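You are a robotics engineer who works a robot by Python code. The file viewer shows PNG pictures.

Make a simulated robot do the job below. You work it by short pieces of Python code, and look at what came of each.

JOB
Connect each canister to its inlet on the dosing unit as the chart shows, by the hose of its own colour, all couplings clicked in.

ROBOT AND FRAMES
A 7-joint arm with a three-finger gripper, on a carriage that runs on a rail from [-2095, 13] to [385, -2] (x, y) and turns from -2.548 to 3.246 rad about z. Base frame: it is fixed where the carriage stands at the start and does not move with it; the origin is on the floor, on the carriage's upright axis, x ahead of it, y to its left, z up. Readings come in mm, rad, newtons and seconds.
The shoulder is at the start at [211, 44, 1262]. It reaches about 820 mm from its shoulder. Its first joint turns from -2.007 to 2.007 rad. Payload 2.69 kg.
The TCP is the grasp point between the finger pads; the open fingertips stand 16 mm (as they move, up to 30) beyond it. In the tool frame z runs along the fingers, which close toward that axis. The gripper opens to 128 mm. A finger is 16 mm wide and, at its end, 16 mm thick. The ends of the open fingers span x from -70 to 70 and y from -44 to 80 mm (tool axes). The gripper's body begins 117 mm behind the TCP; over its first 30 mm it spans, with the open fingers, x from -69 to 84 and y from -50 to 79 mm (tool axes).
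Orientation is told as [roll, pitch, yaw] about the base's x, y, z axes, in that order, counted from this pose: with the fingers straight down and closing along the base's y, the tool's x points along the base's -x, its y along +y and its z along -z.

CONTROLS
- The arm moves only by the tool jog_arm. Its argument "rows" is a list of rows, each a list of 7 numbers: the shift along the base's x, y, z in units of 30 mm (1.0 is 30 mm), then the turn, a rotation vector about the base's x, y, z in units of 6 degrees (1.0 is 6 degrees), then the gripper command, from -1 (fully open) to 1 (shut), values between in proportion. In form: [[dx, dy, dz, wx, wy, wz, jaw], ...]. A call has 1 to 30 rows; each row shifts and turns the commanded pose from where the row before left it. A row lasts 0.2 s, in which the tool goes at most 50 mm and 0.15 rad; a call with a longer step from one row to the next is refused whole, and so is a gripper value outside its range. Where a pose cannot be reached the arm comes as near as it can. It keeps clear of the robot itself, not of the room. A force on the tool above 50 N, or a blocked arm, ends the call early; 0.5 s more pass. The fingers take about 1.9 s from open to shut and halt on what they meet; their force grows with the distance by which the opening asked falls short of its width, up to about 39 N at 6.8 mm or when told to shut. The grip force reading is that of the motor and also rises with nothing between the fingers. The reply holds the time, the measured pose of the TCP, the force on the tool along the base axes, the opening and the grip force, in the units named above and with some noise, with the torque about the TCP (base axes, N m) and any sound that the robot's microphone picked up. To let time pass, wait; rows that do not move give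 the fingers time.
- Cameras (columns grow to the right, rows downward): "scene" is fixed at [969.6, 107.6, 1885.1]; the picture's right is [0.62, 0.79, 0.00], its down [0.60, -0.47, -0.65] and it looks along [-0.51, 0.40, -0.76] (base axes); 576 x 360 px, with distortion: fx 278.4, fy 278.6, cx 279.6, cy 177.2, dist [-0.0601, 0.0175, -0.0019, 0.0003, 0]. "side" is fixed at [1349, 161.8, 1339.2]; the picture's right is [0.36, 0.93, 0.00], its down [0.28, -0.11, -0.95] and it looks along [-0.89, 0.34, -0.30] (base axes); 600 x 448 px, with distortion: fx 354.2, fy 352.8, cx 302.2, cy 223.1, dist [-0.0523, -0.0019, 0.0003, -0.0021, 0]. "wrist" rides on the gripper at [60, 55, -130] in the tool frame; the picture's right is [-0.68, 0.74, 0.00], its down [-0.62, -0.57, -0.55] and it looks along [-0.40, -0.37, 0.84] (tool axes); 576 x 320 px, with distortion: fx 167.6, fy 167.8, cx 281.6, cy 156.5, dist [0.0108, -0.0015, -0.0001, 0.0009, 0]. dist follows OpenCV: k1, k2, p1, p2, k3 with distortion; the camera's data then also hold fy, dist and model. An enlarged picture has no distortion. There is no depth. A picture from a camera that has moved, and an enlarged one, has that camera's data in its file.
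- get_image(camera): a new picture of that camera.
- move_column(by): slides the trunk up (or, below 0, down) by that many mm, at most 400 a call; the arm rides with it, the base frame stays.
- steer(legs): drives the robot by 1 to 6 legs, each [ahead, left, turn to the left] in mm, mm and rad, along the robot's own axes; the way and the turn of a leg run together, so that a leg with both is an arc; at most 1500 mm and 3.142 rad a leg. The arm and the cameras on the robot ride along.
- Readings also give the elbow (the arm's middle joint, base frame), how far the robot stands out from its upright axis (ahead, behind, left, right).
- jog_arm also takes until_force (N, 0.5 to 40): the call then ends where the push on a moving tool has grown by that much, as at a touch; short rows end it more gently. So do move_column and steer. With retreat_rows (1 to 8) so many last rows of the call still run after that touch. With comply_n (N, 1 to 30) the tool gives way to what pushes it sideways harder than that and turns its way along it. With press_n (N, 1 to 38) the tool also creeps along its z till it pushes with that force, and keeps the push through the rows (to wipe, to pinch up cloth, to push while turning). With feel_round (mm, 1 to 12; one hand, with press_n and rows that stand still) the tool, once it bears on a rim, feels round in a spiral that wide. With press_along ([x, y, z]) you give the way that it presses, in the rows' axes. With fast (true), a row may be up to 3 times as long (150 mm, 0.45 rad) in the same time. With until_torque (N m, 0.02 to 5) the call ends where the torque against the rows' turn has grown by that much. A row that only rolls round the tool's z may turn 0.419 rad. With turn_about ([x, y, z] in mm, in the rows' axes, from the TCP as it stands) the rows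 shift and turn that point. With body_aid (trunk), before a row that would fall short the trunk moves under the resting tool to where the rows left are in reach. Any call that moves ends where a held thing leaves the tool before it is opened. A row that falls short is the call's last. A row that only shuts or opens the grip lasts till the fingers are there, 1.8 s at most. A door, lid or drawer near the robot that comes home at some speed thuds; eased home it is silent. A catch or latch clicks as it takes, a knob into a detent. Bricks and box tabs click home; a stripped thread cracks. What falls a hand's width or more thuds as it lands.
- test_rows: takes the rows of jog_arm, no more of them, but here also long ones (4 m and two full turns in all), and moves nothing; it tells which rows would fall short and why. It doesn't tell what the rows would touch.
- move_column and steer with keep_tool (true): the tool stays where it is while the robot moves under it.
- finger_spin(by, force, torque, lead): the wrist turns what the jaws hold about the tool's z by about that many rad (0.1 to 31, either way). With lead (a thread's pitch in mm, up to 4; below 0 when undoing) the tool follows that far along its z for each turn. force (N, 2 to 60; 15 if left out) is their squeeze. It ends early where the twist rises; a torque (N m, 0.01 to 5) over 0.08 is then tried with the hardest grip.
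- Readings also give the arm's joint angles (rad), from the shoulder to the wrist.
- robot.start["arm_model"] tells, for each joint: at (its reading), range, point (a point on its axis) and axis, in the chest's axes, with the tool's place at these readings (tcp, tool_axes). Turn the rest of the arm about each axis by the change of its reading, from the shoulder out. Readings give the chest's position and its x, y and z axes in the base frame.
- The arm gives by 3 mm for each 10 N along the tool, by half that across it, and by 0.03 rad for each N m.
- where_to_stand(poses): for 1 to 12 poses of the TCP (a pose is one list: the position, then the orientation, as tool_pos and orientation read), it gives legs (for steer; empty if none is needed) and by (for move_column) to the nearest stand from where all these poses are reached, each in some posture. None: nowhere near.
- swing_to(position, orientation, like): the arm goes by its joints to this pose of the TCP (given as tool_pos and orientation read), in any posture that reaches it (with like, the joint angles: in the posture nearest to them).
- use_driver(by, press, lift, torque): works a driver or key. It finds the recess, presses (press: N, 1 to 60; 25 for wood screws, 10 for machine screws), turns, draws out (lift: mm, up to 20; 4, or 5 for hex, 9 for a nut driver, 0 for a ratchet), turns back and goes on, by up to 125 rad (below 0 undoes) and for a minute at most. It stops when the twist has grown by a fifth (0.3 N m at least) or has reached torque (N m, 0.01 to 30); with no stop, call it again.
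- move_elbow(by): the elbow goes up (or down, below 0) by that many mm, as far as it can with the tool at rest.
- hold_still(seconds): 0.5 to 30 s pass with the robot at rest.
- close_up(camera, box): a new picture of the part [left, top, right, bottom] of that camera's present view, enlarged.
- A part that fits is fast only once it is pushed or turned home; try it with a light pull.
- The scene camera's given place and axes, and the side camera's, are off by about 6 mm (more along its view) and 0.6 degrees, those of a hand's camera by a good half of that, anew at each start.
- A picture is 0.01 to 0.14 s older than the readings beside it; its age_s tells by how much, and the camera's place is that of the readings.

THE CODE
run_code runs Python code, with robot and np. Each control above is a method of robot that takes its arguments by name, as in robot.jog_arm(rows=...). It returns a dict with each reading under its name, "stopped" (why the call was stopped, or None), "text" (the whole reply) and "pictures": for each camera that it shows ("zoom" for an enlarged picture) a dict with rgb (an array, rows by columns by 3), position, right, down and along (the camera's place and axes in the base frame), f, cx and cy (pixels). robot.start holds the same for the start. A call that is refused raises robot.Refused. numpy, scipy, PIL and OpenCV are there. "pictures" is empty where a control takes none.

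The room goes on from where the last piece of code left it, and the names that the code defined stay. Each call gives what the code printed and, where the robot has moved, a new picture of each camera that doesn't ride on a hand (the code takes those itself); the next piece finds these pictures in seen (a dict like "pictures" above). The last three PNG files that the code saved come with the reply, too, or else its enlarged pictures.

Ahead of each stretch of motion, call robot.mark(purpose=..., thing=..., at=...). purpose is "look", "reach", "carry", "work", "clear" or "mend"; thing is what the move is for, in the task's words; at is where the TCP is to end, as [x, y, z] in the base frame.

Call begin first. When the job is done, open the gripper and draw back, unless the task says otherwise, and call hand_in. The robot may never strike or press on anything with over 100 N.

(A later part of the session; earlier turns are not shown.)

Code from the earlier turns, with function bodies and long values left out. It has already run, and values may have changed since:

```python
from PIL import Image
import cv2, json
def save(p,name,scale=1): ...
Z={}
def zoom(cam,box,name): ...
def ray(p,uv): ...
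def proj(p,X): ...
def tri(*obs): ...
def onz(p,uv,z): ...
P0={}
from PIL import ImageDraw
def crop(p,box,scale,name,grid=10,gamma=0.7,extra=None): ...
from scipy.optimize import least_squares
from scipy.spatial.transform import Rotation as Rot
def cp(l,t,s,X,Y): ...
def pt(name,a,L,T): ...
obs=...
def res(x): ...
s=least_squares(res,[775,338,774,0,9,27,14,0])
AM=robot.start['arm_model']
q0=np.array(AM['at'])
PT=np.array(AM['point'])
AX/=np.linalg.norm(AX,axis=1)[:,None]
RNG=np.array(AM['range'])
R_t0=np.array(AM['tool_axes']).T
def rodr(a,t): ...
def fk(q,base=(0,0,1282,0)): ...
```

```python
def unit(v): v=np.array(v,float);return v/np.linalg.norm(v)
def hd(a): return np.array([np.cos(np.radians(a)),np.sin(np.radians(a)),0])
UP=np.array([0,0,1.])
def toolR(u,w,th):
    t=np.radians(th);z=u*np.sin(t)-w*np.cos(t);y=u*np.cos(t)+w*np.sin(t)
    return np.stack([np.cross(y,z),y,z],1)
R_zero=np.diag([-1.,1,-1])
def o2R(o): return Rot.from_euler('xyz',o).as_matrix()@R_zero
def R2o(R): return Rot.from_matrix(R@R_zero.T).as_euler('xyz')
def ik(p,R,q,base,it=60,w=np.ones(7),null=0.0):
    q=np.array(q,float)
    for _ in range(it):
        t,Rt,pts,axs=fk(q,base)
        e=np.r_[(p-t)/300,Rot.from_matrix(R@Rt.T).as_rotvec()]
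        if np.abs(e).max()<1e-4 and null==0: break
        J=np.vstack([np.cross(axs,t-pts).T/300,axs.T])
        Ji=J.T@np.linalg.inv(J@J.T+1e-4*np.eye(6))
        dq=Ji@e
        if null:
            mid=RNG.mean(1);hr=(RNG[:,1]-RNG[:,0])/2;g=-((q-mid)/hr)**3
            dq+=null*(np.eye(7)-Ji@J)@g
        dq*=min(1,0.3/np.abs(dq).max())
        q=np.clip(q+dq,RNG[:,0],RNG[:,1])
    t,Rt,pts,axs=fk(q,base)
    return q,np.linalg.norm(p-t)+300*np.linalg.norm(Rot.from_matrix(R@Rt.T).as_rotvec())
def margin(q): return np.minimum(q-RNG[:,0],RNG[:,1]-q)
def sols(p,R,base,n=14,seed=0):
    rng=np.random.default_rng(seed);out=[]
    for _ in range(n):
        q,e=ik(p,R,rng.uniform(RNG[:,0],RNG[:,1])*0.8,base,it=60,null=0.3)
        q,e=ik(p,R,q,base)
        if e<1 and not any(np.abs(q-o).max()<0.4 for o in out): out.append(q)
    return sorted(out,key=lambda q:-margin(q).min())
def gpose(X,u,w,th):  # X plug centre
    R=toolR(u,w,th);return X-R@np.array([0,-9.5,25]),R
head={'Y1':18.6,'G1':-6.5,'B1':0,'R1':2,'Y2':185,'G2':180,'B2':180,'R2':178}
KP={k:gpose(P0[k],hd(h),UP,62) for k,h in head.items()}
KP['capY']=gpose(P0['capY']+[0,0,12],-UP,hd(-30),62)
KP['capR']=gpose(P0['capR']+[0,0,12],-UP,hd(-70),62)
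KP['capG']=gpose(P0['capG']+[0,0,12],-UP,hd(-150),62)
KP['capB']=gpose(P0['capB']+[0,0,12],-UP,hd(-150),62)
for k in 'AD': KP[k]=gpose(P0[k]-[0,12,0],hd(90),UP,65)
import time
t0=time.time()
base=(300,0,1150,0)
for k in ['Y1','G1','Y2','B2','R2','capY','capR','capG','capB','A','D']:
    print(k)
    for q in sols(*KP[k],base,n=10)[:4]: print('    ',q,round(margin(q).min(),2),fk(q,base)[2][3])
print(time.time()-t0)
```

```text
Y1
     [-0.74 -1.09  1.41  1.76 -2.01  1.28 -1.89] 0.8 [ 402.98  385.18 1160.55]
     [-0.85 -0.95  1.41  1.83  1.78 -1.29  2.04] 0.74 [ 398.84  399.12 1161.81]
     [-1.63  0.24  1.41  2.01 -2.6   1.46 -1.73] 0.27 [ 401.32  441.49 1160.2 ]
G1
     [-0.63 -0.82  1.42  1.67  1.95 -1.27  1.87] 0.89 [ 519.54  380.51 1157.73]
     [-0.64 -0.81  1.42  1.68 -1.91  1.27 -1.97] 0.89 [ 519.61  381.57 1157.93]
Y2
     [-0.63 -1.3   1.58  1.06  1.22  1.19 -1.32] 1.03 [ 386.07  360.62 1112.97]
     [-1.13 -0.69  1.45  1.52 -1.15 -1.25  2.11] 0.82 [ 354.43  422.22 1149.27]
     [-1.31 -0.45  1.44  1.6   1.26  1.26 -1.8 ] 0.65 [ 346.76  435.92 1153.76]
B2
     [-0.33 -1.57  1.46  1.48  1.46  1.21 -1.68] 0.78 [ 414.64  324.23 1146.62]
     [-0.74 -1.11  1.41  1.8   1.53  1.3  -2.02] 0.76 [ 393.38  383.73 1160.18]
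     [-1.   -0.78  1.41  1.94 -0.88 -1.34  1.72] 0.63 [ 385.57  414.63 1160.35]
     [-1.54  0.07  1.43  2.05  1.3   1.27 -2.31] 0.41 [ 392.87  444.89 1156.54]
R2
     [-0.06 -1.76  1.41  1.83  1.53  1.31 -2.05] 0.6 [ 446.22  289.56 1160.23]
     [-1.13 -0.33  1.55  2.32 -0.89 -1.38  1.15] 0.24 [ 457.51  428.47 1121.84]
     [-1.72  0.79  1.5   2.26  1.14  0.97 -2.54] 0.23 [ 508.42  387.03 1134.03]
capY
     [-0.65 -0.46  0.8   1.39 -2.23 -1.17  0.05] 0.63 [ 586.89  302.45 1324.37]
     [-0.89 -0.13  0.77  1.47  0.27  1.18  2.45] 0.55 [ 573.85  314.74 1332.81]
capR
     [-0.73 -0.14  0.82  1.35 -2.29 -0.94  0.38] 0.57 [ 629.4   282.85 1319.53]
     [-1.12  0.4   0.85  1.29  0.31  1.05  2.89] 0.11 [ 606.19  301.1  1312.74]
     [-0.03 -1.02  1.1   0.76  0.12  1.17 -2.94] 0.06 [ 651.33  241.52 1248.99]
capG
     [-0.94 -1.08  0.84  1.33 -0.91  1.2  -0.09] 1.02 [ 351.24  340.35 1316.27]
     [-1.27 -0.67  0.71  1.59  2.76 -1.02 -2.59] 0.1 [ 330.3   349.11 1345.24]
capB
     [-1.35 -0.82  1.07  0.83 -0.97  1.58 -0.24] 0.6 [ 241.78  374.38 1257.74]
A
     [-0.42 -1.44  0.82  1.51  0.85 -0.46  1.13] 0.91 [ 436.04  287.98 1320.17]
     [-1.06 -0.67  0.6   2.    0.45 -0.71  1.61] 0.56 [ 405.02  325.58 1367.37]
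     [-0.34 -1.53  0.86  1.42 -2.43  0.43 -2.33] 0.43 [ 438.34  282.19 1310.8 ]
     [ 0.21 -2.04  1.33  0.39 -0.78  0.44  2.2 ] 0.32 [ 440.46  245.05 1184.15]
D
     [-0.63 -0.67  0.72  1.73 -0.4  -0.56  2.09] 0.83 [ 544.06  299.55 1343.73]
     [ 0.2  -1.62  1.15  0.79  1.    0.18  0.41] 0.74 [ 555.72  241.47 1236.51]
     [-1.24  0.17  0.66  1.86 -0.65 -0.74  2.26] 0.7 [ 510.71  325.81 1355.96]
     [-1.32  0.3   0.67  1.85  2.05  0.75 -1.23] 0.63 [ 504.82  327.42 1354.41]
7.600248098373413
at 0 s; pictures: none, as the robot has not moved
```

```python
from scipy.spatial.transform import Slerp
def topview(p,z,xr=(0,880),yr=(250,780),s=1.3):
    if isinstance(p,str): p=Z[p]
    xs=np.arange(xr[0],xr[1],1/s);ys=np.arange(yr[1],yr[0],-1/s)
    X,Y=np.meshgrid(xs,ys);uv=proj(p,np.stack([X,Y,np.full_like(X,z)],-1)).astype(np.float32)
    im=cv2.remap(p['rgb'],uv[...,0],uv[...,1],cv2.INTER_CUBIC)
    im=Image.fromarray((255*(im/255.)**0.75).astype(np.uint8));d=ImageDraw.Draw(im)
    st=100 if xr[1]-xr[0]>400 else 20
    for x in range(int(np.ceil(xr[0]/st)*st),int(xr[1]),st): d.line([((x-xr[0])*s,0),((x-xr[0])*s,8)],fill='white');d.text(((x-xr[0])*s+2,8),str(x),fill='white')
    for y in range(int(np.ceil(yr[0]/st)*st),int(yr[1]),st): d.line([(0,(yr[1]-y)*s),(8,(yr[1]-y)*s)],fill='white');d.text((10,(yr[1]-y)*s-5),str(y),fill='white')
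    return im
topview('a3',771).save('t1.png')
topview('c3',774,(30,330),(280,530),3).save('t2.png')
def track(q,a,b,base,n=14):
    sl=Slerp([0,1],Rot.from_matrix([a[1],b[1]]));Q=[];em=0
    for t in np.linspace(0,1,n+1)[1:]:
        q,e=ik(a[0]*(1-t)+b[0]*t,sl(t).as_matrix(),q,base,it=6,null=0.05);q,e=ik(a[0]*(1-t)+b[0]*t,sl(t).as_matrix(),q,base,it=10);Q.append(q);em=max(em,e)
    return np.array(Q),em
KP['capY']=gpose(P0['capY']+[0,0,12],-UP,hd(195),60)
KP['capR']=gpose(P0['capR']+[0,0,12],-UP,hd(200),60)
KP['capG']=gpose(P0['capG']+[0,0,12],-UP,hd(200),60)
KP['capB']=gpose(P0['capB']+[0,0,12],-UP,hd(230),60)
KP['Y1']=gpose(np.array([540,460,774.]),hd(5),UP,65)
KP['B1']=gpose(np.array([620,400,774.]),hd(-10),UP,65)
for k in 'ABCD': KP[k]=gpose(P0[k]-[0,12,0],hd(90),UP,65)
seq=['Y2','capY','Y1','A','G2','capG','G1','D','B2','capB','B1','C','R2','capR','R1','B']
for bx,bz in [(300,1030),(300,1130),(220,1050),(380,1050)]:
    base=(bx,0,bz,0);q=np.array(robot.start['joint angles']);cur=fk(q,base)[:2];print(base)
    for k in seq:
        Q,em=track(q,cur,KP[k],base);q=Q[-1];cur=KP[k]
        print('  ',k,q,'err %.0f marg %.2f minJ6 %.2f maxstep %.2f'%(em,min(margin(x).min() for x in Q),np.abs(Q[:,5]).min(),np.abs(np.diff(Q,axis=0)).max()))
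```

```text
(300, 0, 1030, 0)
   Y2 [-0.99 -0.88  1.08  1.72  1.25  1.23 -1.53] err 38 marg 0.00 minJ6 0.95 maxstep 0.32
   capY [-1.03 -0.66  0.48  1.48 -0.96  1.37 -0.3 ] err 0 marg 0.79 minJ6 1.00 maxstep 0.20
   Y1 [-1.18 -0.87  1.06  1.97 -1.53  1.39 -2.08] err 0 marg 0.60 minJ6 1.39 maxstep 0.21
   A [-0.89 -0.91  0.4   1.73 -2.17  0.27 -2.57] err 0 marg 0.43 minJ6 0.27 maxstep 0.19
   G2 [ 0.16 -1.79  1.63  0.32 -1.53 -1.6  -2.98] err 0 marg 0.03 minJ6 0.02 maxstep 0.49
   capG [-0.83 -1.22  1.07  0.34 -2.86 -2.22 -2.32] err 12 marg 0.00 minJ6 1.61 maxstep 0.14
   G1 [ 0.79 -2.36  2.46  0.03 -2.86 -2.86 -3.  ] err 812 marg 0.00 minJ6 2.22 maxstep 0.50
   D [ 0.48 -2.36  2.31  0.03 -2.86 -2.86 -3.  ] err 1395 marg 0.00 minJ6 2.86 maxstep 0.03
   B2 [ 1.41 -2.36  1.41  0.99 -1.39 -1.61 -3.  ] err 1546 marg 0.00 minJ6 0.98 maxstep 1.70
   capB [-1.02 -1.22  1.19  0.07 -2.86 -2.17 -2.71] err 22 marg 0.00 minJ6 1.42 maxstep 0.23
   B1 [-0.37 -1.6   1.81  0.19 -2.22 -2.86 -3.  ] err 526 marg 0.00 minJ6 2.17 maxstep 0.24
   C [ 0.38 -2.36  2.29  0.03 -2.86 -2.86 -3.  ] err 1350 marg 0.00 minJ6 2.86 maxstep 0.85
   R2 [ 1.83 -2.36  1.33  1.44 -1.45 -1.79 -3.  ] err 1465 marg 0.00 minJ6 0.85 maxstep 1.96
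   capR [-0.3  -1.16  1.21  0.03 -2.86 -2.04 -3.  ] err 578 marg 0.00 minJ6 1.52 maxstep 0.34
   R1 [ 0.99 -2.36  2.42  0.03 -2.86 -2.86 -3.  ] err 862 marg 0.00 minJ6 2.12 maxstep 0.35
   B [ 0.27 -2.36  2.27  0.03 -2.86 -2.86 -3.  ] err 1310 marg 0.00 minJ6 2.86 maxstep 0.06
(300, 0, 1130, 0)
   Y2 [-0.93 -0.95  1.41  1.45  1.3   1.22 -1.59] err 44 marg 0.00 minJ6 0.84 maxstep 0.43
   capY [-1.01 -0.68  0.63  1.67 -0.97  1.04  0.05] err 0 marg 0.84 minJ6 0.78 maxstep 0.21
   Y1 [-1.24 -0.8   1.4   1.75 -1.58  1.33 -1.93] err 0 marg 0.71 minJ6 1.10 maxstep 0.22
   A [-0.64 -1.2   0.68  1.71 -2.66  0.51 -2.15] err 0 marg 0.20 minJ6 0.51 maxstep 0.18
   G2 [-0.07 -1.57  1.97  0.03 -1.54 -1.57 -3.  ] err 13 marg 0.00 minJ6 0.24 maxstep 1.09
   capG [-0.68 -1.38  1.39  0.05 -2.86 -2.18 -2.32] err 24 marg 0.00 minJ6 1.53 maxstep 0.20
   G1 [ 0.77 -2.36  2.71  0.03 -2.86 -2.86 -3.  ] err 842 marg 0.00 minJ6 2.15 maxstep 0.60
   D [ 0.51 -2.36  2.4   0.03 -2.86 -2.86 -3.  ] err 1377 marg 0.00 minJ6 2.86 maxstep 0.11
   B2 [ 0.43 -2.24  1.97  0.03 -1.56 -1.39 -3.  ] err 1625 marg 0.00 minJ6 0.92 maxstep 1.81
   capB [-0.86 -1.39  1.42  0.03 -2.86 -1.99 -2.73] err 88 marg 0.00 minJ6 1.38 maxstep 0.22
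   B1 [ 0.06 -2.11  2.48  0.03 -2.86 -2.86 -3.  ] err 536 marg 0.00 minJ6 2.03 maxstep 0.35
   C [ 0.36 -2.36  2.43  0.03 -2.86 -2.86 -3.  ] err 1321 marg 0.00 minJ6 2.86 maxstep 0.05
   R2 [ 1.95 -2.36  1.71  1.08 -1.47 -1.85 -3.  ] err 1506 marg 0.00 minJ6 1.35 maxstep 1.75
   capR [-0.13 -1.35  1.42  0.03 -2.86 -1.84 -3.  ] err 690 marg 0.00 minJ6 1.52 maxstep 0.64
   R1 [ 0.9  -2.36  2.66  0.03 -2.86 -2.86 -3.  ] err 855 marg 0.00 minJ6 1.93 maxstep 0.31
   B [ 0.27 -2.36  2.43  0.03 -2.86 -2.86 -3.  ] err 1290 marg 0.00 minJ6 2.86 maxstep 0.39
(220, 0, 1050, 0)
   Y2 [-1.01 -0.64  1.12  1.78  1.07  1.3  -1.66] err 7 marg 0.00 minJ6 1.03 maxstep 0.28
   capY [-0.96 -0.56  0.52  1.51 -0.92  1.2  -0.36] err 0 marg 0.76 minJ6 1.06 maxstep 0.17
   Y1 [-1.04 -0.82  1.12  2.   -1.73  1.34 -1.97] err 0 marg 0.57 minJ6 1.26 maxstep 0.20
   A [-0.52 -1.15  0.55  1.57 -2.54  0.16 -2.21] err 0 marg 0.32 minJ6 0.16 maxstep 0.21
   G2 [ 0.12 -1.6   1.68  0.3  -1.51 -1.76 -3.  ] err 0 marg 0.00 minJ6 0.07 maxstep 0.39
   capG [-0.57 -1.35  1.19  0.16 -2.86 -2.21 -2.47] err 20 marg 0.00 minJ6 1.75 maxstep 0.20
   G1 [ 0.86 -2.36  2.6   0.03 -2.86 -2.86 -3.  ] err 896 marg 0.00 minJ6 2.20 maxstep 0.46
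   D [ 0.58 -2.36  2.36  0.03 -2.86 -2.86 -3.  ] err 1444 marg 0.00 minJ6 2.86 maxstep 0.04
   B2 [ 0.77 -2.35  1.68  0.3  -1.53 -1.65 -3.  ] err 1585 marg 0.00 minJ6 1.12 maxstep 1.70
   capB [-0.68 -1.45  1.25  0.03 -2.86 -2.09 -2.85] err 45 marg 0.00 minJ6 1.64 maxstep 0.17
   B1 [ 0.06 -1.92  2.23  0.03 -2.73 -2.86 -3.  ] err 566 marg 0.00 minJ6 2.11 maxstep 0.32
   C [ 0.48 -2.36  2.34  0.03 -2.86 -2.86 -3.  ] err 1392 marg 0.00 minJ6 2.86 maxstep 0.06
   R2 [ 1.93 -2.36  1.42  1.16 -1.56 -1.89 -3.  ] err 1489 marg 0.00 minJ6 1.03 maxstep 1.61
   capR [-0.39 -0.9   1.26  0.03 -2.86 -1.93 -3.  ] err 481 marg 0.00 minJ6 1.81 maxstep 0.41
   R1 [ 1.03 -2.36  2.55  0.03 -2.86 -2.86 -3.  ] err 926 marg 0.00 minJ6 2.00 maxstep 0.70
   B [ 0.4  -2.36  2.33  0.03 -2.86 -2.86 -3.  ] err 1354 marg 0.00 minJ6 2.86 maxstep 0.05
(380, 0, 1050, 0)
   Y2 [-0.96 -1.1   1.2   1.48  1.39  1.13 -1.36] err 59 marg 0.00 minJ6 0.77 maxstep 0.40
   capY [-1.12 -0.74  0.53  1.49 -0.97  1.42 -0.15] err 0 marg 0.82 minJ6 0.89 maxstep 0.22
   Y1 [-1.33 -0.87  1.15  1.81 -1.38  1.46 -2.15] err 0 marg 0.62 minJ6 1.46 maxstep 0.22
   A [-1.04 -0.92  0.45  1.75 -2.1   0.45 -2.64] err 0 marg 0.36 minJ6 0.45 maxstep 0.18
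   G2 [ 0.05 -1.85  1.69  0.26 -1.56 -1.42 -2.99] err 4 marg 0.00 minJ6 0.15 maxstep 0.80
   capG [-1.07 -1.09  1.08  0.4  -2.86 -2.21 -2.2 ] err 10 marg 0.00 minJ6 1.43 maxstep 0.14
   G1 [ 0.66 -2.36  2.41  0.03 -2.86 -2.86 -3.  ] err 722 marg 0.00 minJ6 2.21 maxstep 0.42
   D [ 0.37 -2.36  2.31  0.03 -2.86 -2.86 -3.  ] err 1339 marg 0.00 minJ6 2.86 maxstep 0.03
   B2 [ 1.32 -2.36  1.47  1.02 -1.27 -1.5  -3.  ] err 1594 marg 0.00 minJ6 0.78 maxstep 1.84
   capB [-1.35 -0.97  1.23  0.06 -2.86 -2.18 -2.63] err 686 marg 0.00 minJ6 1.20 maxstep 1.15
   B1 [-0.51 -1.62  1.79  0.28 -2.14 -2.86 -3.  ] err 461 marg 0.00 minJ6 2.18 maxstep 0.26
   C [ 0.26 -2.36  2.29  0.03 -2.86 -2.86 -3.  ] err 1298 marg 0.00 minJ6 2.86 maxstep 0.48
   R2 [ 1.88 -2.36  1.47  1.53 -1.31 -1.84 -3.  ] err 1496 marg 0.00 minJ6 1.00 maxstep 1.73
   capR [-0.24 -1.39  1.25  0.03 -2.86 -2.1  -2.83] err 759 marg 0.00 minJ6 1.27 maxstep 0.63
   R1 [ 0.92 -2.36  2.37  0.03 -2.86 -2.86 -3.  ] err 803 marg 0.00 minJ6 2.16 maxstep 0.30
   B [ 0.14 -2.36  2.28  0.03 -2.86 -2.86 -3.  ] err 1260 marg 0.00 minJ6 2.86 maxstep 0.07
at 0 s; pictures: t1.png, t2.png
```

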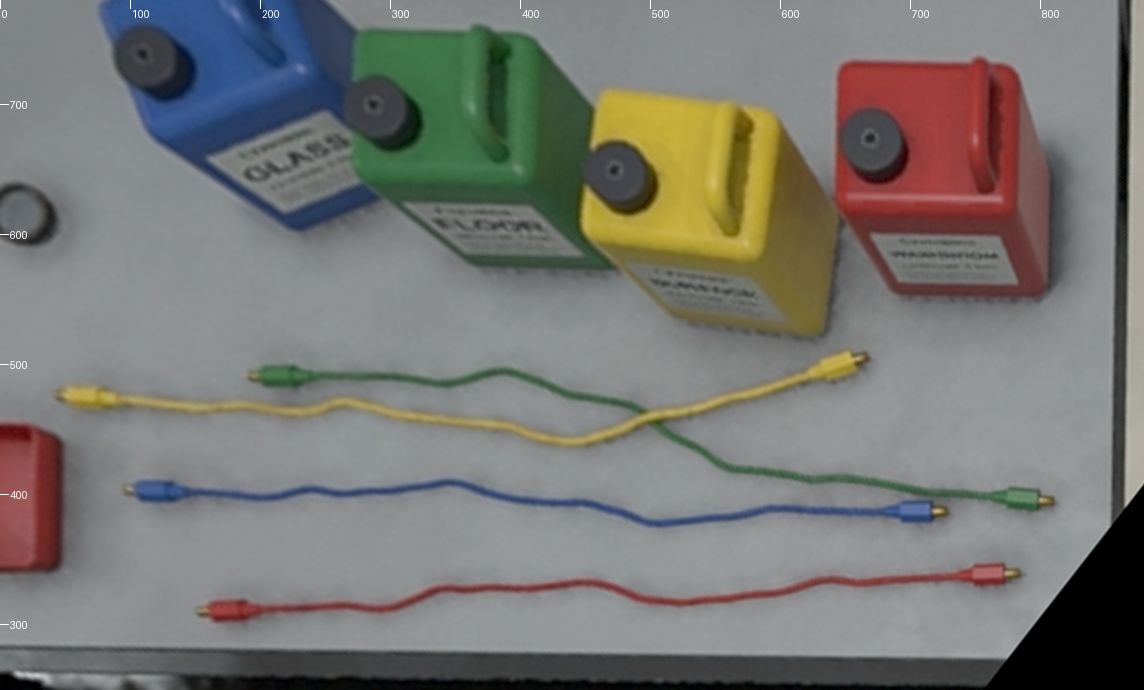

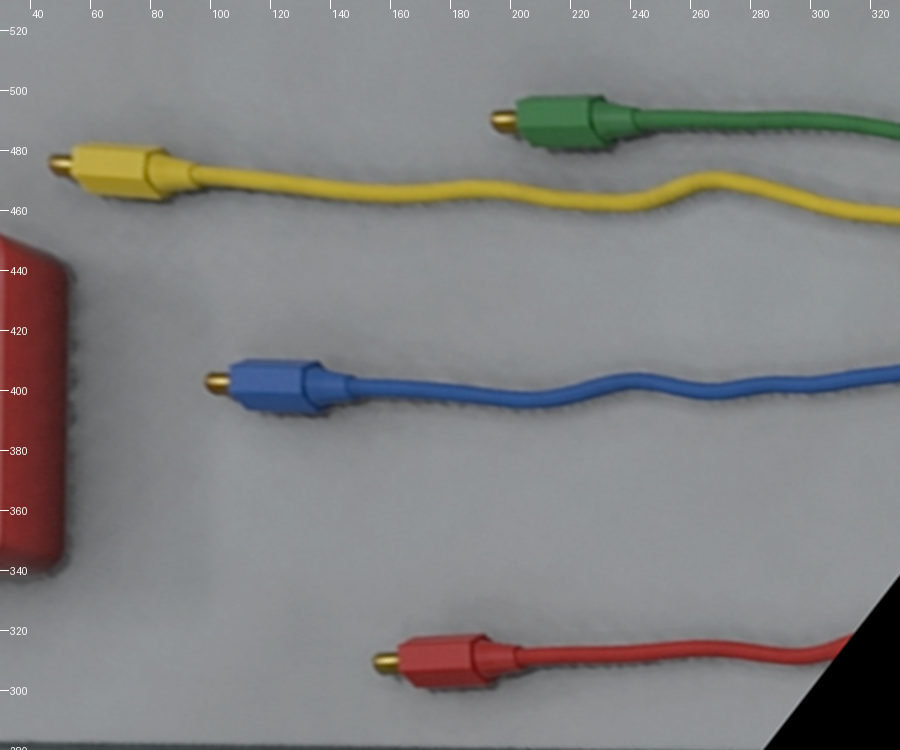

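```python
zoom('side',[60,80,260,230],'h1')
zoom('scene',[20,70,220,220],'h2')
```

```text
h1 (447, 600, 3) {'position': array([1349. ,  161.8, 1339.2]), 'right': array([0.36, 0.93, 0.  ]), 'down': array([ 0.28, -0.11, -0.95]), 'along': array([-0.89,  0.34, -0.3 ]), 'f': 1015.6, 'cx': 718.9, 'cy': 426.4, 'age_s': 0.1}
h2 (358, 576, 3) {'position': array([ 969.6,  107.6, 1885.1]), 'right': array([0.62, 0.79, 0.  ]), 'down': array([ 0.6 , -0.47, -0.65]), 'along': array([-0.51,  0.4 , -0.76]), 'f': 636.8, 'cx': 667.0, 'cy': 254.9, 'age_s': 0.11}
at 0 s; pictures: h1.png, h2.png
```

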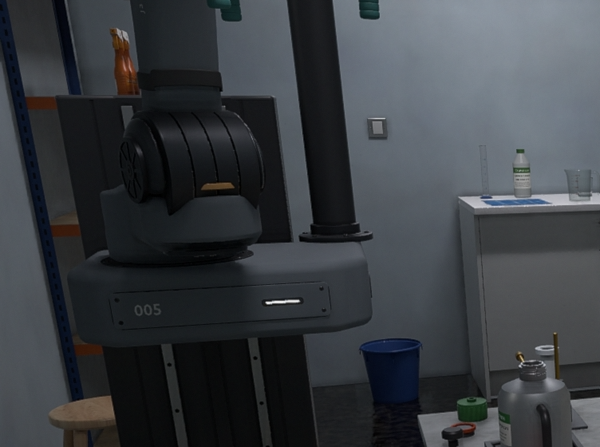

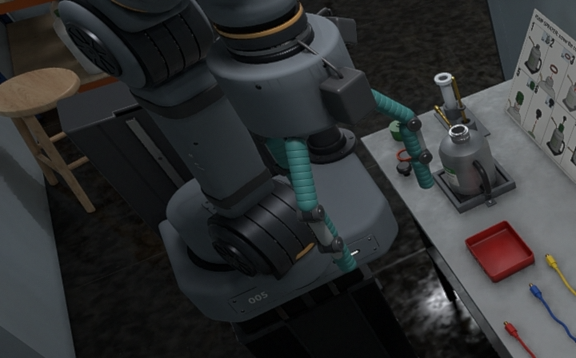

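```python
print('mast',tri(('h1',(335,233)),('h2',(332,143))))
print('led',tri(('h1',(283,301)),('h2',(357,252))),'005',tri(('h1',(147,310)),('h2',(258,298))))
def via(a,b,dz=60,pitch=0):
    sl=Slerp([0,1],Rot.from_matrix([a[1],b[1]]));R=sl(0.5).as_matrix()
    z=R[:,2];ax=unit(np.cross(z,-UP));R=rodr(ax,np.radians(pitch))@R
    return ((a[0]+b[0])/2+[0,0,dz],R)
for bx,bz in [(250,900),(300,900),(250,960),(200,950)]:
    base=(bx,0,bz,0);q=np.array([-1,-.8,1,1.7,1.25,1.2,-1.5]);q,e=ik(*KP['Y2'],q,base);cur=KP['Y2'];print(base,q)
    for k in seq[1:]:
        m=via(cur,KP[k],40,25 if (k in 'ABCD' or k[-1]=='2') else 0)
        Q1,em1=track(q,cur,m,base,8);Q,em=track(Q1[-1],m,KP[k],base,8);Q=np.vstack([Q1,Q]);q=Q[-1];cur=KP[k]
        print('  ',k,q,'err %.0f marg %.2f minJ6 %.2f maxstep %.2f'%(max(em,em1),min(margin(x).min() for x in Q),np.abs(Q[:,5]).min(),np.abs(np.diff(Q,axis=0)).max()),fk(q,base)[2][3].round())
```

```text
mast (array([ -51.65,  176.57, 1185.19]), [4.8, 4.8])
led (array([ 167.32,  118.14, 1139.6 ]), [8.1, 8.1]) 005 (array([ 161.74,  -20.78, 1137.06]), [0.5, 0.5])
(250, 0, 900, 0) [-0.95 -0.8   0.7   1.84  0.97  1.33 -1.26]
   capY [-1.07 -0.48  0.47  0.94 -1.12  1.91 -0.94] err 0 marg 0.71 minJ6 1.31 maxstep 0.17 [ 388.  300. 1140.]
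   Y1 [-1.12 -0.81  0.62  2.14 -1.59  1.5  -2.4 ] err 0 marg 0.43 minJ6 1.50 maxstep 0.21 [ 311.  323. 1114.]
   A [-0.64 -1.07  0.42  1.15 -0.42  0.52 -3.  ] err 456 marg 0.00 minJ6 0.52 maxstep 0.20 [ 415.  241. 1148.]
   G2 [ 0.1  -1.64  1.16  0.81  0.59  1.7  -0.89] err 907 marg 0.00 minJ6 0.65 maxstep 1.80 [475. 261. 983.]
   capG [-1.44 -0.36  0.6   0.71 -1.27  2.15 -0.98] err 0 marg 0.52 minJ6 1.69 maxstep 0.16 [ 288.  342. 1117.]
   G1 [-0.76 -0.5   0.61  2.05 -1.83  1.24 -2.47] err 0 marg 0.52 minJ6 1.24 maxstep 0.21 [ 482.  292. 1116.]
   D [-0.25 -1.02  0.9   0.25  0.11  1.03 -3.  ] err 712 marg 0.00 minJ6 0.83 maxstep 0.27 [ 536.  274. 1052.]
   B2 [ 0.52 -2.21  1.04  1.08  0.77  1.46 -0.87] err 939 marg 0.00 minJ6 1.33 maxstep 3.18 [ 414.  185. 1016.]
   capB [-1.47 -0.58  0.6   0.7  -1.13  1.97 -1.11] err 0 marg 0.26 minJ6 1.44 maxstep 0.17 [ 237.  327. 1117.]
   B1 [-0.98 -0.73  0.63  2.11 -1.56  1.53 -2.42] err 0 marg 0.45 minJ6 1.53 maxstep 0.20 [ 369.  325. 1112.]
   C [-0.22 -1.21  0.73  0.61  0.03  0.77 -3.  ] err 646 marg 0.00 minJ6 0.66 maxstep 0.30 [ 493.  250. 1091.]
   R2 [ 0.72 -2.25  0.78  1.66  0.83  1.43 -1.22] err 950 marg 0.00 minJ6 1.08 maxstep 2.99 [ 437.  123. 1080.]
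   capR [-1.17  0.07  0.83  0.24 -1.04  2.05 -1.61] err 9 marg 0.20 minJ6 1.41 maxstep 0.29 [ 476.  356. 1067.]
   R1 [-0.49 -0.89  0.47  2.39 -1.98  1.22 -2.23] err 7 marg 0.17 minJ6 1.21 maxstep 0.23 [ 479.  231. 1141.]
   B [-0.39 -1.19  0.55  0.93 -0.15  0.59 -3.  ] err 560 marg 0.00 minJ6 0.59 maxstep 0.23 [ 454.  240. 1126.]
(300, 0, 900, 0) [-1.03 -0.83  0.7   1.82  1.08  1.25 -1.22]
   capY [-1.14 -0.51  0.45  0.97 -1.16  1.97 -0.87] err 0 marg 0.71 minJ6 1.23 maxstep 0.19 [ 412.  300. 1143.]
   Y1 [-1.21 -0.83  0.63  2.09 -1.52  1.57 -2.43] err 0 marg 0.47 minJ6 1.57 maxstep 0.21 [ 326.  324. 1111.]
   A [-0.83 -0.98  0.36  1.25 -0.63  0.53 -3.  ] err 390 marg 0.00 minJ6 0.53 maxstep 0.19 [ 436.  245. 1157.]
   G2 [ 0.11 -1.75  1.17  0.78  0.66  1.6  -0.79] err 932 marg 0.00 minJ6 0.60 maxstep 3.10 [498. 260. 979.]
   capG [-1.59 -0.26  0.64  0.63 -1.35  2.25 -1.01] err 0 marg 0.36 minJ6 1.60 maxstep 0.17 [ 300.  349. 1109.]
   G1 [-0.81 -0.58  0.57  2.13 -1.77  1.3  -2.43] err 0 marg 0.40 minJ6 1.30 maxstep 0.19 [ 501.  297. 1122.]
   D [-0.2  -1.19  0.78  0.49  0.05  0.85 -3.  ] err 667 marg 0.00 minJ6 0.72 maxstep 0.28 [ 556.  255. 1078.]
   B2 [ 0.49 -2.29  1.05  1.04  0.84  1.36 -0.78] err 910 marg 0.00 minJ6 1.15 maxstep 1.55 [ 438.  187. 1011.]
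   capB [-1.69 -0.39  0.67  0.58 -1.19  2.07 -1.17] err 0 marg 0.20 minJ6 1.34 maxstep 0.18 [ 240.  335. 1104.]
   B1 [-1.08 -0.76  0.63  2.11 -1.48  1.59 -2.41] err 0 marg 0.29 minJ6 1.59 maxstep 0.19 [ 384.  328. 1112.]
   C [-0.33 -1.21  0.59  0.86 -0.08  0.62 -3.  ] err 587 marg 0.00 minJ6 0.59 maxstep 0.24 [ 515.  240. 1119.]
   R2 [ 0.52 -2.23  0.72  1.79  1.04  1.28 -1.21] err 920 marg 0.00 minJ6 0.86 maxstep 3.10 [ 466.  136. 1092.]
   capR [-1.01 -0.27  0.69  0.54 -1.03  1.92 -1.34] err 0 marg 0.28 minJ6 1.25 maxstep 0.18 [ 504.  333. 1100.]
   R1 [-0.59 -0.95  0.44  2.47 -1.86  1.27 -2.19] err 0 marg 0.10 minJ6 1.27 maxstep 0.16 [ 495.  240. 1145.]
   B [-0.57 -1.11  0.45  1.11 -0.34  0.53 -3.  ] err 485 marg 0.00 minJ6 0.53 maxstep 0.22 [ 476.  239. 1144.]
(250, 0, 960, 0) [-0.93 -0.82  0.86  1.83  1.06  1.29 -1.42]
   capY [-0.96 -0.63  0.47  1.21 -1.    1.62 -0.64] err 0 marg 0.75 minJ6 1.22 maxstep 0.17 [ 397.  289. 1201.]
   Y1 [-1.07 -0.88  0.82  2.09 -1.6   1.43 -2.22] err 0 marg 0.47 minJ6 1.43 maxstep 0.20 [ 300.  355. 1131.]
   A [-0.73 -0.97  0.37  1.48 -0.68  0.23 -3.  ] err 331 marg 0.00 minJ6 0.23 maxstep 0.21 [ 410.  241. 1215.]
   G2 [ 0.14 -1.68  1.32  0.71  0.61  1.66 -0.93] err 909 marg 0.00 minJ6 0.36 maxstep 2.40 [475. 265. 997.]
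   capG [-1.15 -0.74  0.64  0.91 -1.14  1.91 -0.66] err 0 marg 0.72 minJ6 1.63 maxstep 0.13 [ 312.  333. 1170.]
   G1 [-0.66 -0.65  0.8   2.   -1.88  1.25 -2.31] err 0 marg 0.57 minJ6 1.25 maxstep 0.20 [ 495.  319. 1134.]
   D [-0.03 -1.27  1.05  0.2   0.14  0.91 -3.  ] err 705 marg 0.00 minJ6 0.55 maxstep 0.38 [ 539.  261. 1071.]
   B2 [ 0.67 -2.33  1.25  0.88  0.75  1.49 -0.9 ] err 934 marg 0.00 minJ6 1.23 maxstep 3.16 [ 408.  185. 1018.]
   capB [-1.21 -0.91  0.66  0.86 -1.04  1.75 -0.85] err 0 marg 0.14 minJ6 1.43 maxstep 0.15 [ 259.  321. 1165.]
   B1 [-0.9  -0.84  0.83  2.05 -1.55  1.46 -2.25] err 0 marg 0.51 minJ6 1.46 maxstep 0.19 [ 368.  355. 1128.]
   C [-0.02 -1.43  0.84  0.66  0.1   0.59 -3.  ] err 641 marg 0.00 minJ6 0.38 maxstep 0.44 [ 495.  238. 1126.]
   R2 [ 1.95 -2.36  1.17  1.05 -0.04  2.18 -1.68] err 932 marg 0.00 minJ6 0.97 maxstep 1.50 [ 507.  -37. 1039.]
   capR [-0.73 -0.53  0.76  0.68 -0.91  1.66 -1.15] err 6 marg 0.00 minJ6 1.46 maxstep 0.17 [ 495.  317. 1145.]
   R1 [-0.37 -1.05  0.71  2.32 -2.05  1.25 -2.04] err 0 marg 0.24 minJ6 1.21 maxstep 0.16 [ 489.  269. 1155.]
   B [-0.31 -1.28  0.58  1.13 -0.13  0.33 -3.  ] err 524 marg 0.00 minJ6 0.31 maxstep 0.26 [ 456.  234. 1181.]
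(200, 0, 950, 0) [-0.86 -0.78  0.84  1.82  0.93  1.36 -1.42]
   capY [-0.91 -0.56  0.5   1.12 -0.99  1.62 -0.78] err 0 marg 0.77 minJ6 1.33 maxstep 0.16 [ 371.  291. 1186.]
   Y1 [-0.98 -0.84  0.78  2.12 -1.7   1.4  -2.22] err 0 marg 0.44 minJ6 1.40 maxstep 0.19 [ 291.  350. 1130.]
   A [-0.43 -1.2   0.51  1.21 -0.24  0.33 -3.  ] err 486 marg 0.00 minJ6 0.33 maxstep 0.28 [ 394.  236. 1183.]
   G2 [ 0.11 -1.55  1.29  0.74  0.53  1.77 -1.01] err 939 marg 0.00 minJ6 0.58 maxstep 3.01 [453. 266. 996.]
   capG [-1.08 -0.71  0.62  0.91 -1.12  1.88 -0.73] err 0 marg 0.74 minJ6 1.74 maxstep 0.13 [ 291.  328. 1164.]
   G1 [-0.63 -0.55  0.81  1.91 -1.93  1.19 -2.39] err 0 marg 0.61 minJ6 1.19 maxstep 0.21 [ 475.  306. 1124.]
   D [-0.19 -0.98  1.11  0.03  0.19  1.09 -3.  ] err 747 marg 0.00 minJ6 0.67 maxstep 0.30 [ 520.  281. 1048.]
   B2 [ 0.59 -2.16  1.16  1.03  0.72  1.54 -1.01] err 926 marg 0.00 minJ6 1.24 maxstep 2.70 [ 389.  191. 1032.]
   capB [-1.09 -0.96  0.62  0.9  -1.01  1.71 -0.9 ] err 0 marg 0.29 minJ6 1.48 maxstep 0.14 [ 243.  313. 1163.]
   B1 [-0.82 -0.79  0.8   2.04 -1.65  1.44 -2.29] err 0 marg 0.52 minJ6 1.44 maxstep 0.20 [ 356.  346. 1124.]
   C [-0.03 -1.31  0.97  0.33  0.13  0.83 -3.  ] err 689 marg 0.00 minJ6 0.50 maxstep 0.44 [ 475.  255. 1083.]
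   R2 [ 0.87 -2.25  0.96  1.51  0.69  1.53 -1.32] err 939 marg 0.00 minJ6 1.19 maxstep 3.14 [ 410.  131. 1086.]
   capR [-1.05  0.    0.93  0.27 -0.92  1.85 -1.51] err 0 marg 0.24 minJ6 1.51 maxstep 0.27 [ 462.  354. 1094.]
   R1 [-0.46 -0.75  0.68  2.32 -2.22  1.21 -2.07] err 0 marg 0.25 minJ6 1.12 maxstep 0.16 [ 473.  263. 1152.]
   B [-0.1  -1.39  0.76  0.77  0.04  0.55 -3.  ] err 617 marg 0.00 minJ6 0.45 maxstep 0.32 [ 435.  237. 1134.]
at 0 s; pictures: none, as the robot has not moved
```

```python
# crude room model: boxes (centre, half, yaw)
BOX={'table':((200,570,383),(660,293,383),0),'unit':((486,808,1103),(156,53,97),0),'wall':((400,960,1200),(1500,100,1200),0),
'cY':((580,577,845),(63,51,80),-7.5),'cR':((747,600,845),(63,51,80),-1),'cG':((424,623,845),(63,51,80),-2),'cB':((264,667,845),(63,51,80),20),
'hY':((623,567,940),(8,42,17),-7.5),'hR':((790,598,940),(8,42,17),-1),'hG':((466,621,940),(8,42,17),-2),'hB':((304,681,940),(8,42,17),20),
'tray':((0,397,780),(55,58,14),0),'table2':((1300,300,383),(440,560,383),0)}
def sdist(P,names=None):
    out={}
    for k,(c,h,yw) in BOX.items():
        if names and k not in names: continue
        L=(P-np.array(c))@rodr(UP,np.radians(yw));d=np.abs(L)-h
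        out[k]=np.linalg.norm(np.maximum(d,0),axis=-1)+np.minimum(d.max(-1),0)
    return out
def hand_spheres(op=40):
    rho=op/2+8;S=[]
    for a in (90,210,330):
        e=hd(a)
        for z in (20,8,-5): S.append((*(e*rho)[:2],z,8,'tip'))
        S.append((*(e*(rho+8))[:2],-15,14,'kn'));S.append((*(e*(rho+8))[:2],-58,15,'kn'));S.append((*(e*(rho/2+22))[:2],-88,11,'link'))
    S+= [(60,55,-140,26,'cam'),(-55,0,-150,30,'box')]
    for a in range(0,360,45):
        for z in (-137,-170): S.append((*(hd(a)*34)[:2],z,22,'body'))
    S+=[(0,0,-215,60,'wr'),(0,0,-280,72,'wr')]
    return np.array([s[:4] for s in S],float),[s[4] for s in S]
def clear(p,R,op=40,skip_tip=False,q=None,base=None):
    S,nm=hand_spheres(op);P=S[:,:3]@R.T+p;r=S[:,3];nm=list(nm)
    if q is not None:
        pts=fk(q,base)[2];E=[pts[3]*(1-t)+pts[5]*t for t in (0,.3,.6)]
        P=np.vstack([P,E]);r=np.r_[r,70,60,60];nm+=['elb','fore','fore']
    best=[]
    for k,d in sdist(P).items():
        d=d-r
        if skip_tip: d=np.where([n in('tip','kn') for n in nm],999,d)
        i=d.argmin();best.append((round(float(d[i])),k,nm[i]))
    return sorted(best)[:3]
like={'2':np.array([-.9,-.9,1.5,1.3,1.25,1.2,-1.5]),'1':np.array([-.8,-.9,1.5,1.6,1.8,-1.3,2.0])}
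for bx,bz in [(300,1282),(300,1200),(240,1200)]:
    base=(bx,0,bz,0);print(base)
    for k in seq:
        if k[-1] in '12':
            q,e=ik(*KP[k],like[k[-1]],base,null=0.2);q,e=ik(*KP[k],q,base);Q=q[None];em=e
        else:
            m=via(cur,KP[k],60,0)
            Q1,em1=track(q,cur,m,base,8);Q,em=track(Q1[-1],m,KP[k],base,8);Q=np.vstack([Q1,Q]);q=Q[-1];em=max(em,em1)
        cur=KP[k]
        print('  ',k,q,'err %.0f marg %.2f minJ6 %.2f'%(em,min(margin(x).min() for x in Q),np.abs(Q[:,5]).min()),clear(*cur,skip_tip=True,q=q,base=base)[:2])
```

```text
(300, 0, 1282, 0)
   Y2 [-1.07 -0.78  2.03  0.68  1.17  1.24 -1.42] err 0 marg 0.65 minJ6 1.24 [(11, 'cG', 'wr'), (28, 'cB', 'box')]
   capY [-0.88 -0.85  1.04  1.6  -1.13  0.78  0.48] err 0 marg 0.84 minJ6 0.55 [(68, 'hG', 'link'), (95, 'cG', 'link')]
   Y1 [-1.37 -0.61  1.96  1.09  2.32 -1.38  1.87] err 0 marg 0.54 minJ6 1.38 [(32, 'table', 'body'), (37, 'cG', 'cam')]
   A [-0.71 -1.12  1.06  1.72  0.58 -0.92  1.69] err 0 marg 0.62 minJ6 0.92 [(82, 'unit', 'link'), (122, 'hB', 'link')]
   G2 [-0.9  -0.6   2.02  0.72  0.92  1.36 -1.51] err 0 marg 0.68 minJ6 1.36 [(-18, 'cY', 'wr'), (0, 'cG', 'box')]
   capG [-1.21 -0.77  1.12  1.37 -1.    0.97  0.36] err 0 marg 0.75 minJ6 0.59 [(83, 'hB', 'link'), (100, 'cB', 'link')]
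   G1 [-0.89 -0.47  1.9   1.18  1.86 -1.27  1.85] err 0 marg 0.81 minJ6 1.27 [(34, 'cY', 'wr'), (41, 'table', 'body')]
   D [-0.48 -0.86  1.1   1.58 -0.12 -0.8   1.94] err 0 marg 0.61 minJ6 0.80 [(86, 'unit', 'link'), (119, 'hY', 'body')]
   B2 [-0.56 -1.32  1.93  1.03  1.46  1.21 -1.7 ] err 0 marg 0.77 minJ6 1.21 [(40, 'table', 'body'), (101, 'cG', 'wr')]
   capB [-1.39 -0.78  1.12  1.38 -1.07  0.8   0.22] err 0 marg 0.55 minJ6 0.39 [(103, 'cB', 'link'), (125, 'hB', 'link')]
   B1 [-1.32 -0.41  1.95  1.15  2.31 -1.36  1.91] err 0 marg 0.56 minJ6 1.36 [(28, 'cY', 'cam'), (32, 'table', 'body')]
   C [-0.59 -0.91  1.07  1.71  0.14 -0.89  1.85] err 0 marg 0.56 minJ6 0.89 [(84, 'unit', 'link'), (121, 'hG', 'link')]
   R2 [-0.24 -1.58  1.88  1.37  1.55  1.32 -2.06] err 0 marg 0.77 minJ6 1.32 [(40, 'table', 'body'), (172, 'cY', 'wr')]
   capR [-0.83 -0.51  1.08  1.48 -1.19  0.59  0.18] err 0 marg 0.67 minJ6 0.36 [(59, 'hY', 'link'), (91, 'cY', 'link')]
   R1 [-0.47 -1.11  1.87  1.44  1.81 -1.29  2.13] err 0 marg 0.83 minJ6 1.29 [(42, 'table', 'body'), (99, 'cY', 'cam')]
   B [-0.52 -1.17  1.09  1.64  0.38 -0.84  1.72] err 0 marg 0.59 minJ6 0.84 [(83, 'unit', 'link'), (115, 'hG', 'body')]
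(300, 0, 1200, 0)
   Y2 [-0.76 -1.16  1.73  0.97  1.24  1.2  -1.39] err 0 marg 0.93 minJ6 1.20 [(11, 'cG', 'wr'), (28, 'cB', 'box')]
   capY [-0.85 -0.9   0.83  1.61 -1.01  0.94  0.23] err 0 marg 0.95 minJ6 0.81 [(68, 'hG', 'link'), (95, 'cG', 'link')]
   Y1 [-1.28 -0.74  1.64  1.51  2.3  -1.33  1.95] err 0 marg 0.56 minJ6 1.33 [(32, 'table', 'body'), (37, 'cG', 'cam')]
   A [-0.71 -1.12  0.83  1.78  0.6  -0.73  1.54] err 0 marg 0.53 minJ6 0.73 [(82, 'unit', 'link'), (122, 'hB', 'link')]
   G2 [-0.6  -0.99  1.7   1.05  1.02  1.31 -1.5 ] err 0 marg 1.00 minJ6 1.31 [(-18, 'cY', 'wr'), (0, 'cG', 'box')]
   capG [-1.14 -0.85  0.95  1.35 -0.96  1.16  0.16] err 0 marg 0.81 minJ6 0.83 [(83, 'hB', 'link'), (100, 'cB', 'link')]
   G1 [-0.77 -0.64  1.59  1.55  1.88 -1.27  1.93] err 0 marg 0.99 minJ6 1.27 [(34, 'cY', 'wr'), (41, 'table', 'body')]
   D [-0.41 -0.95  0.9   1.59 -0.25 -0.59  1.98] err 0 marg 0.49 minJ6 0.59 [(86, 'unit', 'link'), (119, 'hY', 'body')]
   B2 [-0.48 -1.42  1.61  1.42  1.5   1.23 -1.79] err 0 marg 0.94 minJ6 1.23 [(40, 'table', 'body'), (101, 'cG', 'wr')]
   capB [-1.35 -0.83  0.93  1.39 -0.98  0.95 -0.01] err 0 marg 0.60 minJ6 0.60 [(103, 'cB', 'link'), (125, 'hB', 'link')]
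   B1 [-1.23 -0.54  1.64  1.57  2.29 -1.31  2.  ] err 0 marg 0.58 minJ6 1.31 [(28, 'cY', 'cam'), (32, 'table', 'body')]
   C [-0.53 -0.98  0.85  1.73  0.07 -0.67  1.8 ] err 0 marg 0.41 minJ6 0.67 [(84, 'unit', 'link'), (121, 'hG', 'link')]
   R2 [-0.13 -1.69  1.59  1.7   1.55  1.33 -2.09] err 0 marg 0.66 minJ6 1.33 [(40, 'table', 'body'), (172, 'cY', 'wr')]
   capR [-0.76 -0.6   0.89  1.48 -0.99  0.74 -0.13] err 0 marg 0.59 minJ6 0.64 [(59, 'hY', 'link'), (91, 'cY', 'link')]
   R1 [-0.33 -1.28  1.58  1.75  1.83 -1.28  2.14] err 0 marg 0.81 minJ6 1.28 [(42, 'table', 'body'), (99, 'cY', 'cam')]
   B [-0.48 -1.21  0.87  1.68  0.38 -0.63  1.6 ] err 0 marg 0.46 minJ6 0.63 [(83, 'unit', 'link'), (115, 'hG', 'body')]
(240, 0, 1200, 0)
   Y2 [-0.69 -1.1   1.71  1.03  1.12  1.27 -1.46] err 0 marg 0.99 minJ6 1.27 [(11, 'cG', 'wr'), (28, 'cB', 'box')]
   capY [-0.74 -0.88  0.85  1.57 -1.02  0.89  0.15] err 0 marg 0.98 minJ6 0.85 [(68, 'hG', 'link'), (95, 'cG', 'link')]
   Y1 [-1.12 -0.78  1.64  1.54  2.17 -1.33  1.98] err 0 marg 0.69 minJ6 1.33 [(32, 'table', 'body'), (37, 'cG', 'cam')]
   A [-0.6  -1.1   0.84  1.76  0.38 -0.69  1.63] err 0 marg 0.51 minJ6 0.69 [(82, 'unit', 'link'), (122, 'hB', 'link')]
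   G2 [-0.58 -0.86  1.72  1.01  0.85  1.39 -1.52] err 0 marg 0.97 minJ6 1.39 [(-18, 'cY', 'wr'), (0, 'cG', 'box')]
   capG [-1.   -0.9   0.93  1.4  -0.97  1.09  0.13] err 0 marg 0.95 minJ6 0.88 [(83, 'hB', 'link'), (100, 'cB', 'link')]
   G1 [-0.7  -0.55  1.6   1.45  1.76 -1.26  1.82] err 0 marg 1.10 minJ6 1.26 [(34, 'cY', 'wr'), (41, 'table', 'body')]
   D [-0.41 -0.82  0.95  1.48 -0.55 -0.58  2.2 ] err 0 marg 0.55 minJ6 0.58 [(86, 'unit', 'link'), (119, 'hY', 'body')]
   B2 [-0.4  -1.33  1.61  1.43  1.33  1.26 -1.81] err 0 marg 1.02 minJ6 1.26 [(40, 'table', 'body'), (101, 'cG', 'wr')]
   capB [-1.2  -0.9   0.88  1.49 -1.    0.86  0.02] err 0 marg 0.75 minJ6 0.62 [(103, 'cB', 'link'), (125, 'hB', 'link')]
   B1 [-1.1  -0.54  1.64  1.55  2.16 -1.33  1.99] err 0 marg 0.70 minJ6 1.33 [(28, 'cY', 'cam'), (32, 'table', 'body')]
   C [-0.47 -0.9   0.88  1.64 -0.2  -0.62  1.95] err 0 marg 0.42 minJ6 0.62 [(84, 'unit', 'link'), (121, 'hG', 'link')]
   R2 [-0.04 -1.58  1.59  1.67  1.35  1.29 -2.06] err 0 marg 0.78 minJ6 1.29 [(40, 'table', 'body'), (172, 'cY', 'wr')]
   capR [-0.66 -0.6   0.97  1.3  -0.9   0.77 -0.34] err 0 marg 0.70 minJ6 0.76 [(59, 'hY', 'link'), (91, 'cY', 'link')]
   R1 [-0.21 -1.22  1.58  1.66  1.7  -1.3   2.04] err 0 marg 0.91 minJ6 1.30 [(42, 'table', 'body'), (99, 'cY', 'cam')]
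   B [-0.38 -1.18  0.9   1.61  0.13 -0.58  1.73] err 0 marg 0.52 minJ6 0.58 [(83, 'unit', 'link'), (115, 'hG', 'body')]
at 0 s; pictures: none, as the robot has not moved
```

```python
CAM_T=np.array([60,55,-130.])
def tag(p,r):
    p['tp']=np.array(r['tool_pos'],float);p['tR']=o2R(r['orientation']);p['op']=r['gripper_width'];return p
st=robot.get_image(camera='wrist');pw=st['pictures']['wrist'];print(st.keys());print(st['tool_pos'],st['orientation'],pw['position'],pw['right'],pw['down'],pw['along'])
Rt=o2R(st['orientation'])
np.set_printoptions(precision=4)
print((np.array(pw['position'])-st['tool_pos'])@Rt,np.array([pw['right'],pw['down'],pw['along']])@Rt, pw['dist'])
for i in range(3):
    r=robot.get_image(camera='wrist');p=r['pictures']['wrist'];Rt=o2R(r['orientation']);print(r['tool_pos'],r['orientation'],p['position'],p['along'],r['gripper_width'],r['force'])
np.set_printoptions(precision=2)
```

```text
dict_keys(['stopped', 'text', 'taken', 'pictures'])
Traceback (most recent call last):
  File "code16", line 5, in <module>
    st=robot.get_image(camera='wrist');pw=st['pictures']['wrist'];print(st.keys());print(st['tool_pos'],st['orientation'],pw['position'],pw['right'],pw['down'],pw['along'])
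                                                                                         ~~^^^^^^^^^^^^
KeyError: 'tool_pos'
at 0 s; pictures: none, as the robot has not moved
```

```python
print(st['text'],st['taken'])
np.set_printoptions(precision=4)
print(pw['position'],pw['right'],pw['down'],pw['along'],pw['dist'])
p=robot.start['pictures']['wrist'];print(p['position'],p['right'],p['down'],p['along'])
tp,tR,_,_=fk(np.array(robot.start['joint angles']))
print((np.array(p['position'])-robot.start['tool_pos'])@R_zero, np.array([p['right'],p['down'],p['along']])@R_zero)
np.set_printoptions(precision=2)
def finger_lines(tp,tR,op,zend,L=36):
    rho=op/2+8;segs=[]
    for a in (90,210,330):
        c=hd(a)*rho
        for z in (zend,zend-L):
            segs.append(([tp+tR@(c+8*hd(t)+[0,0,z]) for t in range(0,361,15)],'red'))
    return segs
ex=finger_lines(np.array(robot.start['tool_pos']),R_zero,128,16)
ims=[crop(n,(0,0,576,320),2,None,grid=50,extra=ex) for n in ('g6','g7','g8')]
for i,im in enumerate(ims): im.save(f'f{i}.png')
```

```text
taken 
[ 346.2  195.1 1555. ] [0.6761 0.7369 0.0003] [ 0.616  -0.5653  0.5487] [ 0.4044 -0.3708 -0.836 ] [ 0.0108 -0.0015 -0.0001  0.0009  0.    ]
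[ 346.2  195.1 1555. ] [0.6761 0.7369 0.0003] [ 0.616  -0.5653  0.5487] [ 0.4044 -0.3708 -0.836 ]
[  57.5   55.5 -131.4] [[-0.6761  0.7369 -0.0003]
 [-0.616  -0.5653 -0.5487]
 [-0.4044 -0.3708  0.836 ]]
at 0 s; pictures: f0.png, f1.png, f2.png
```

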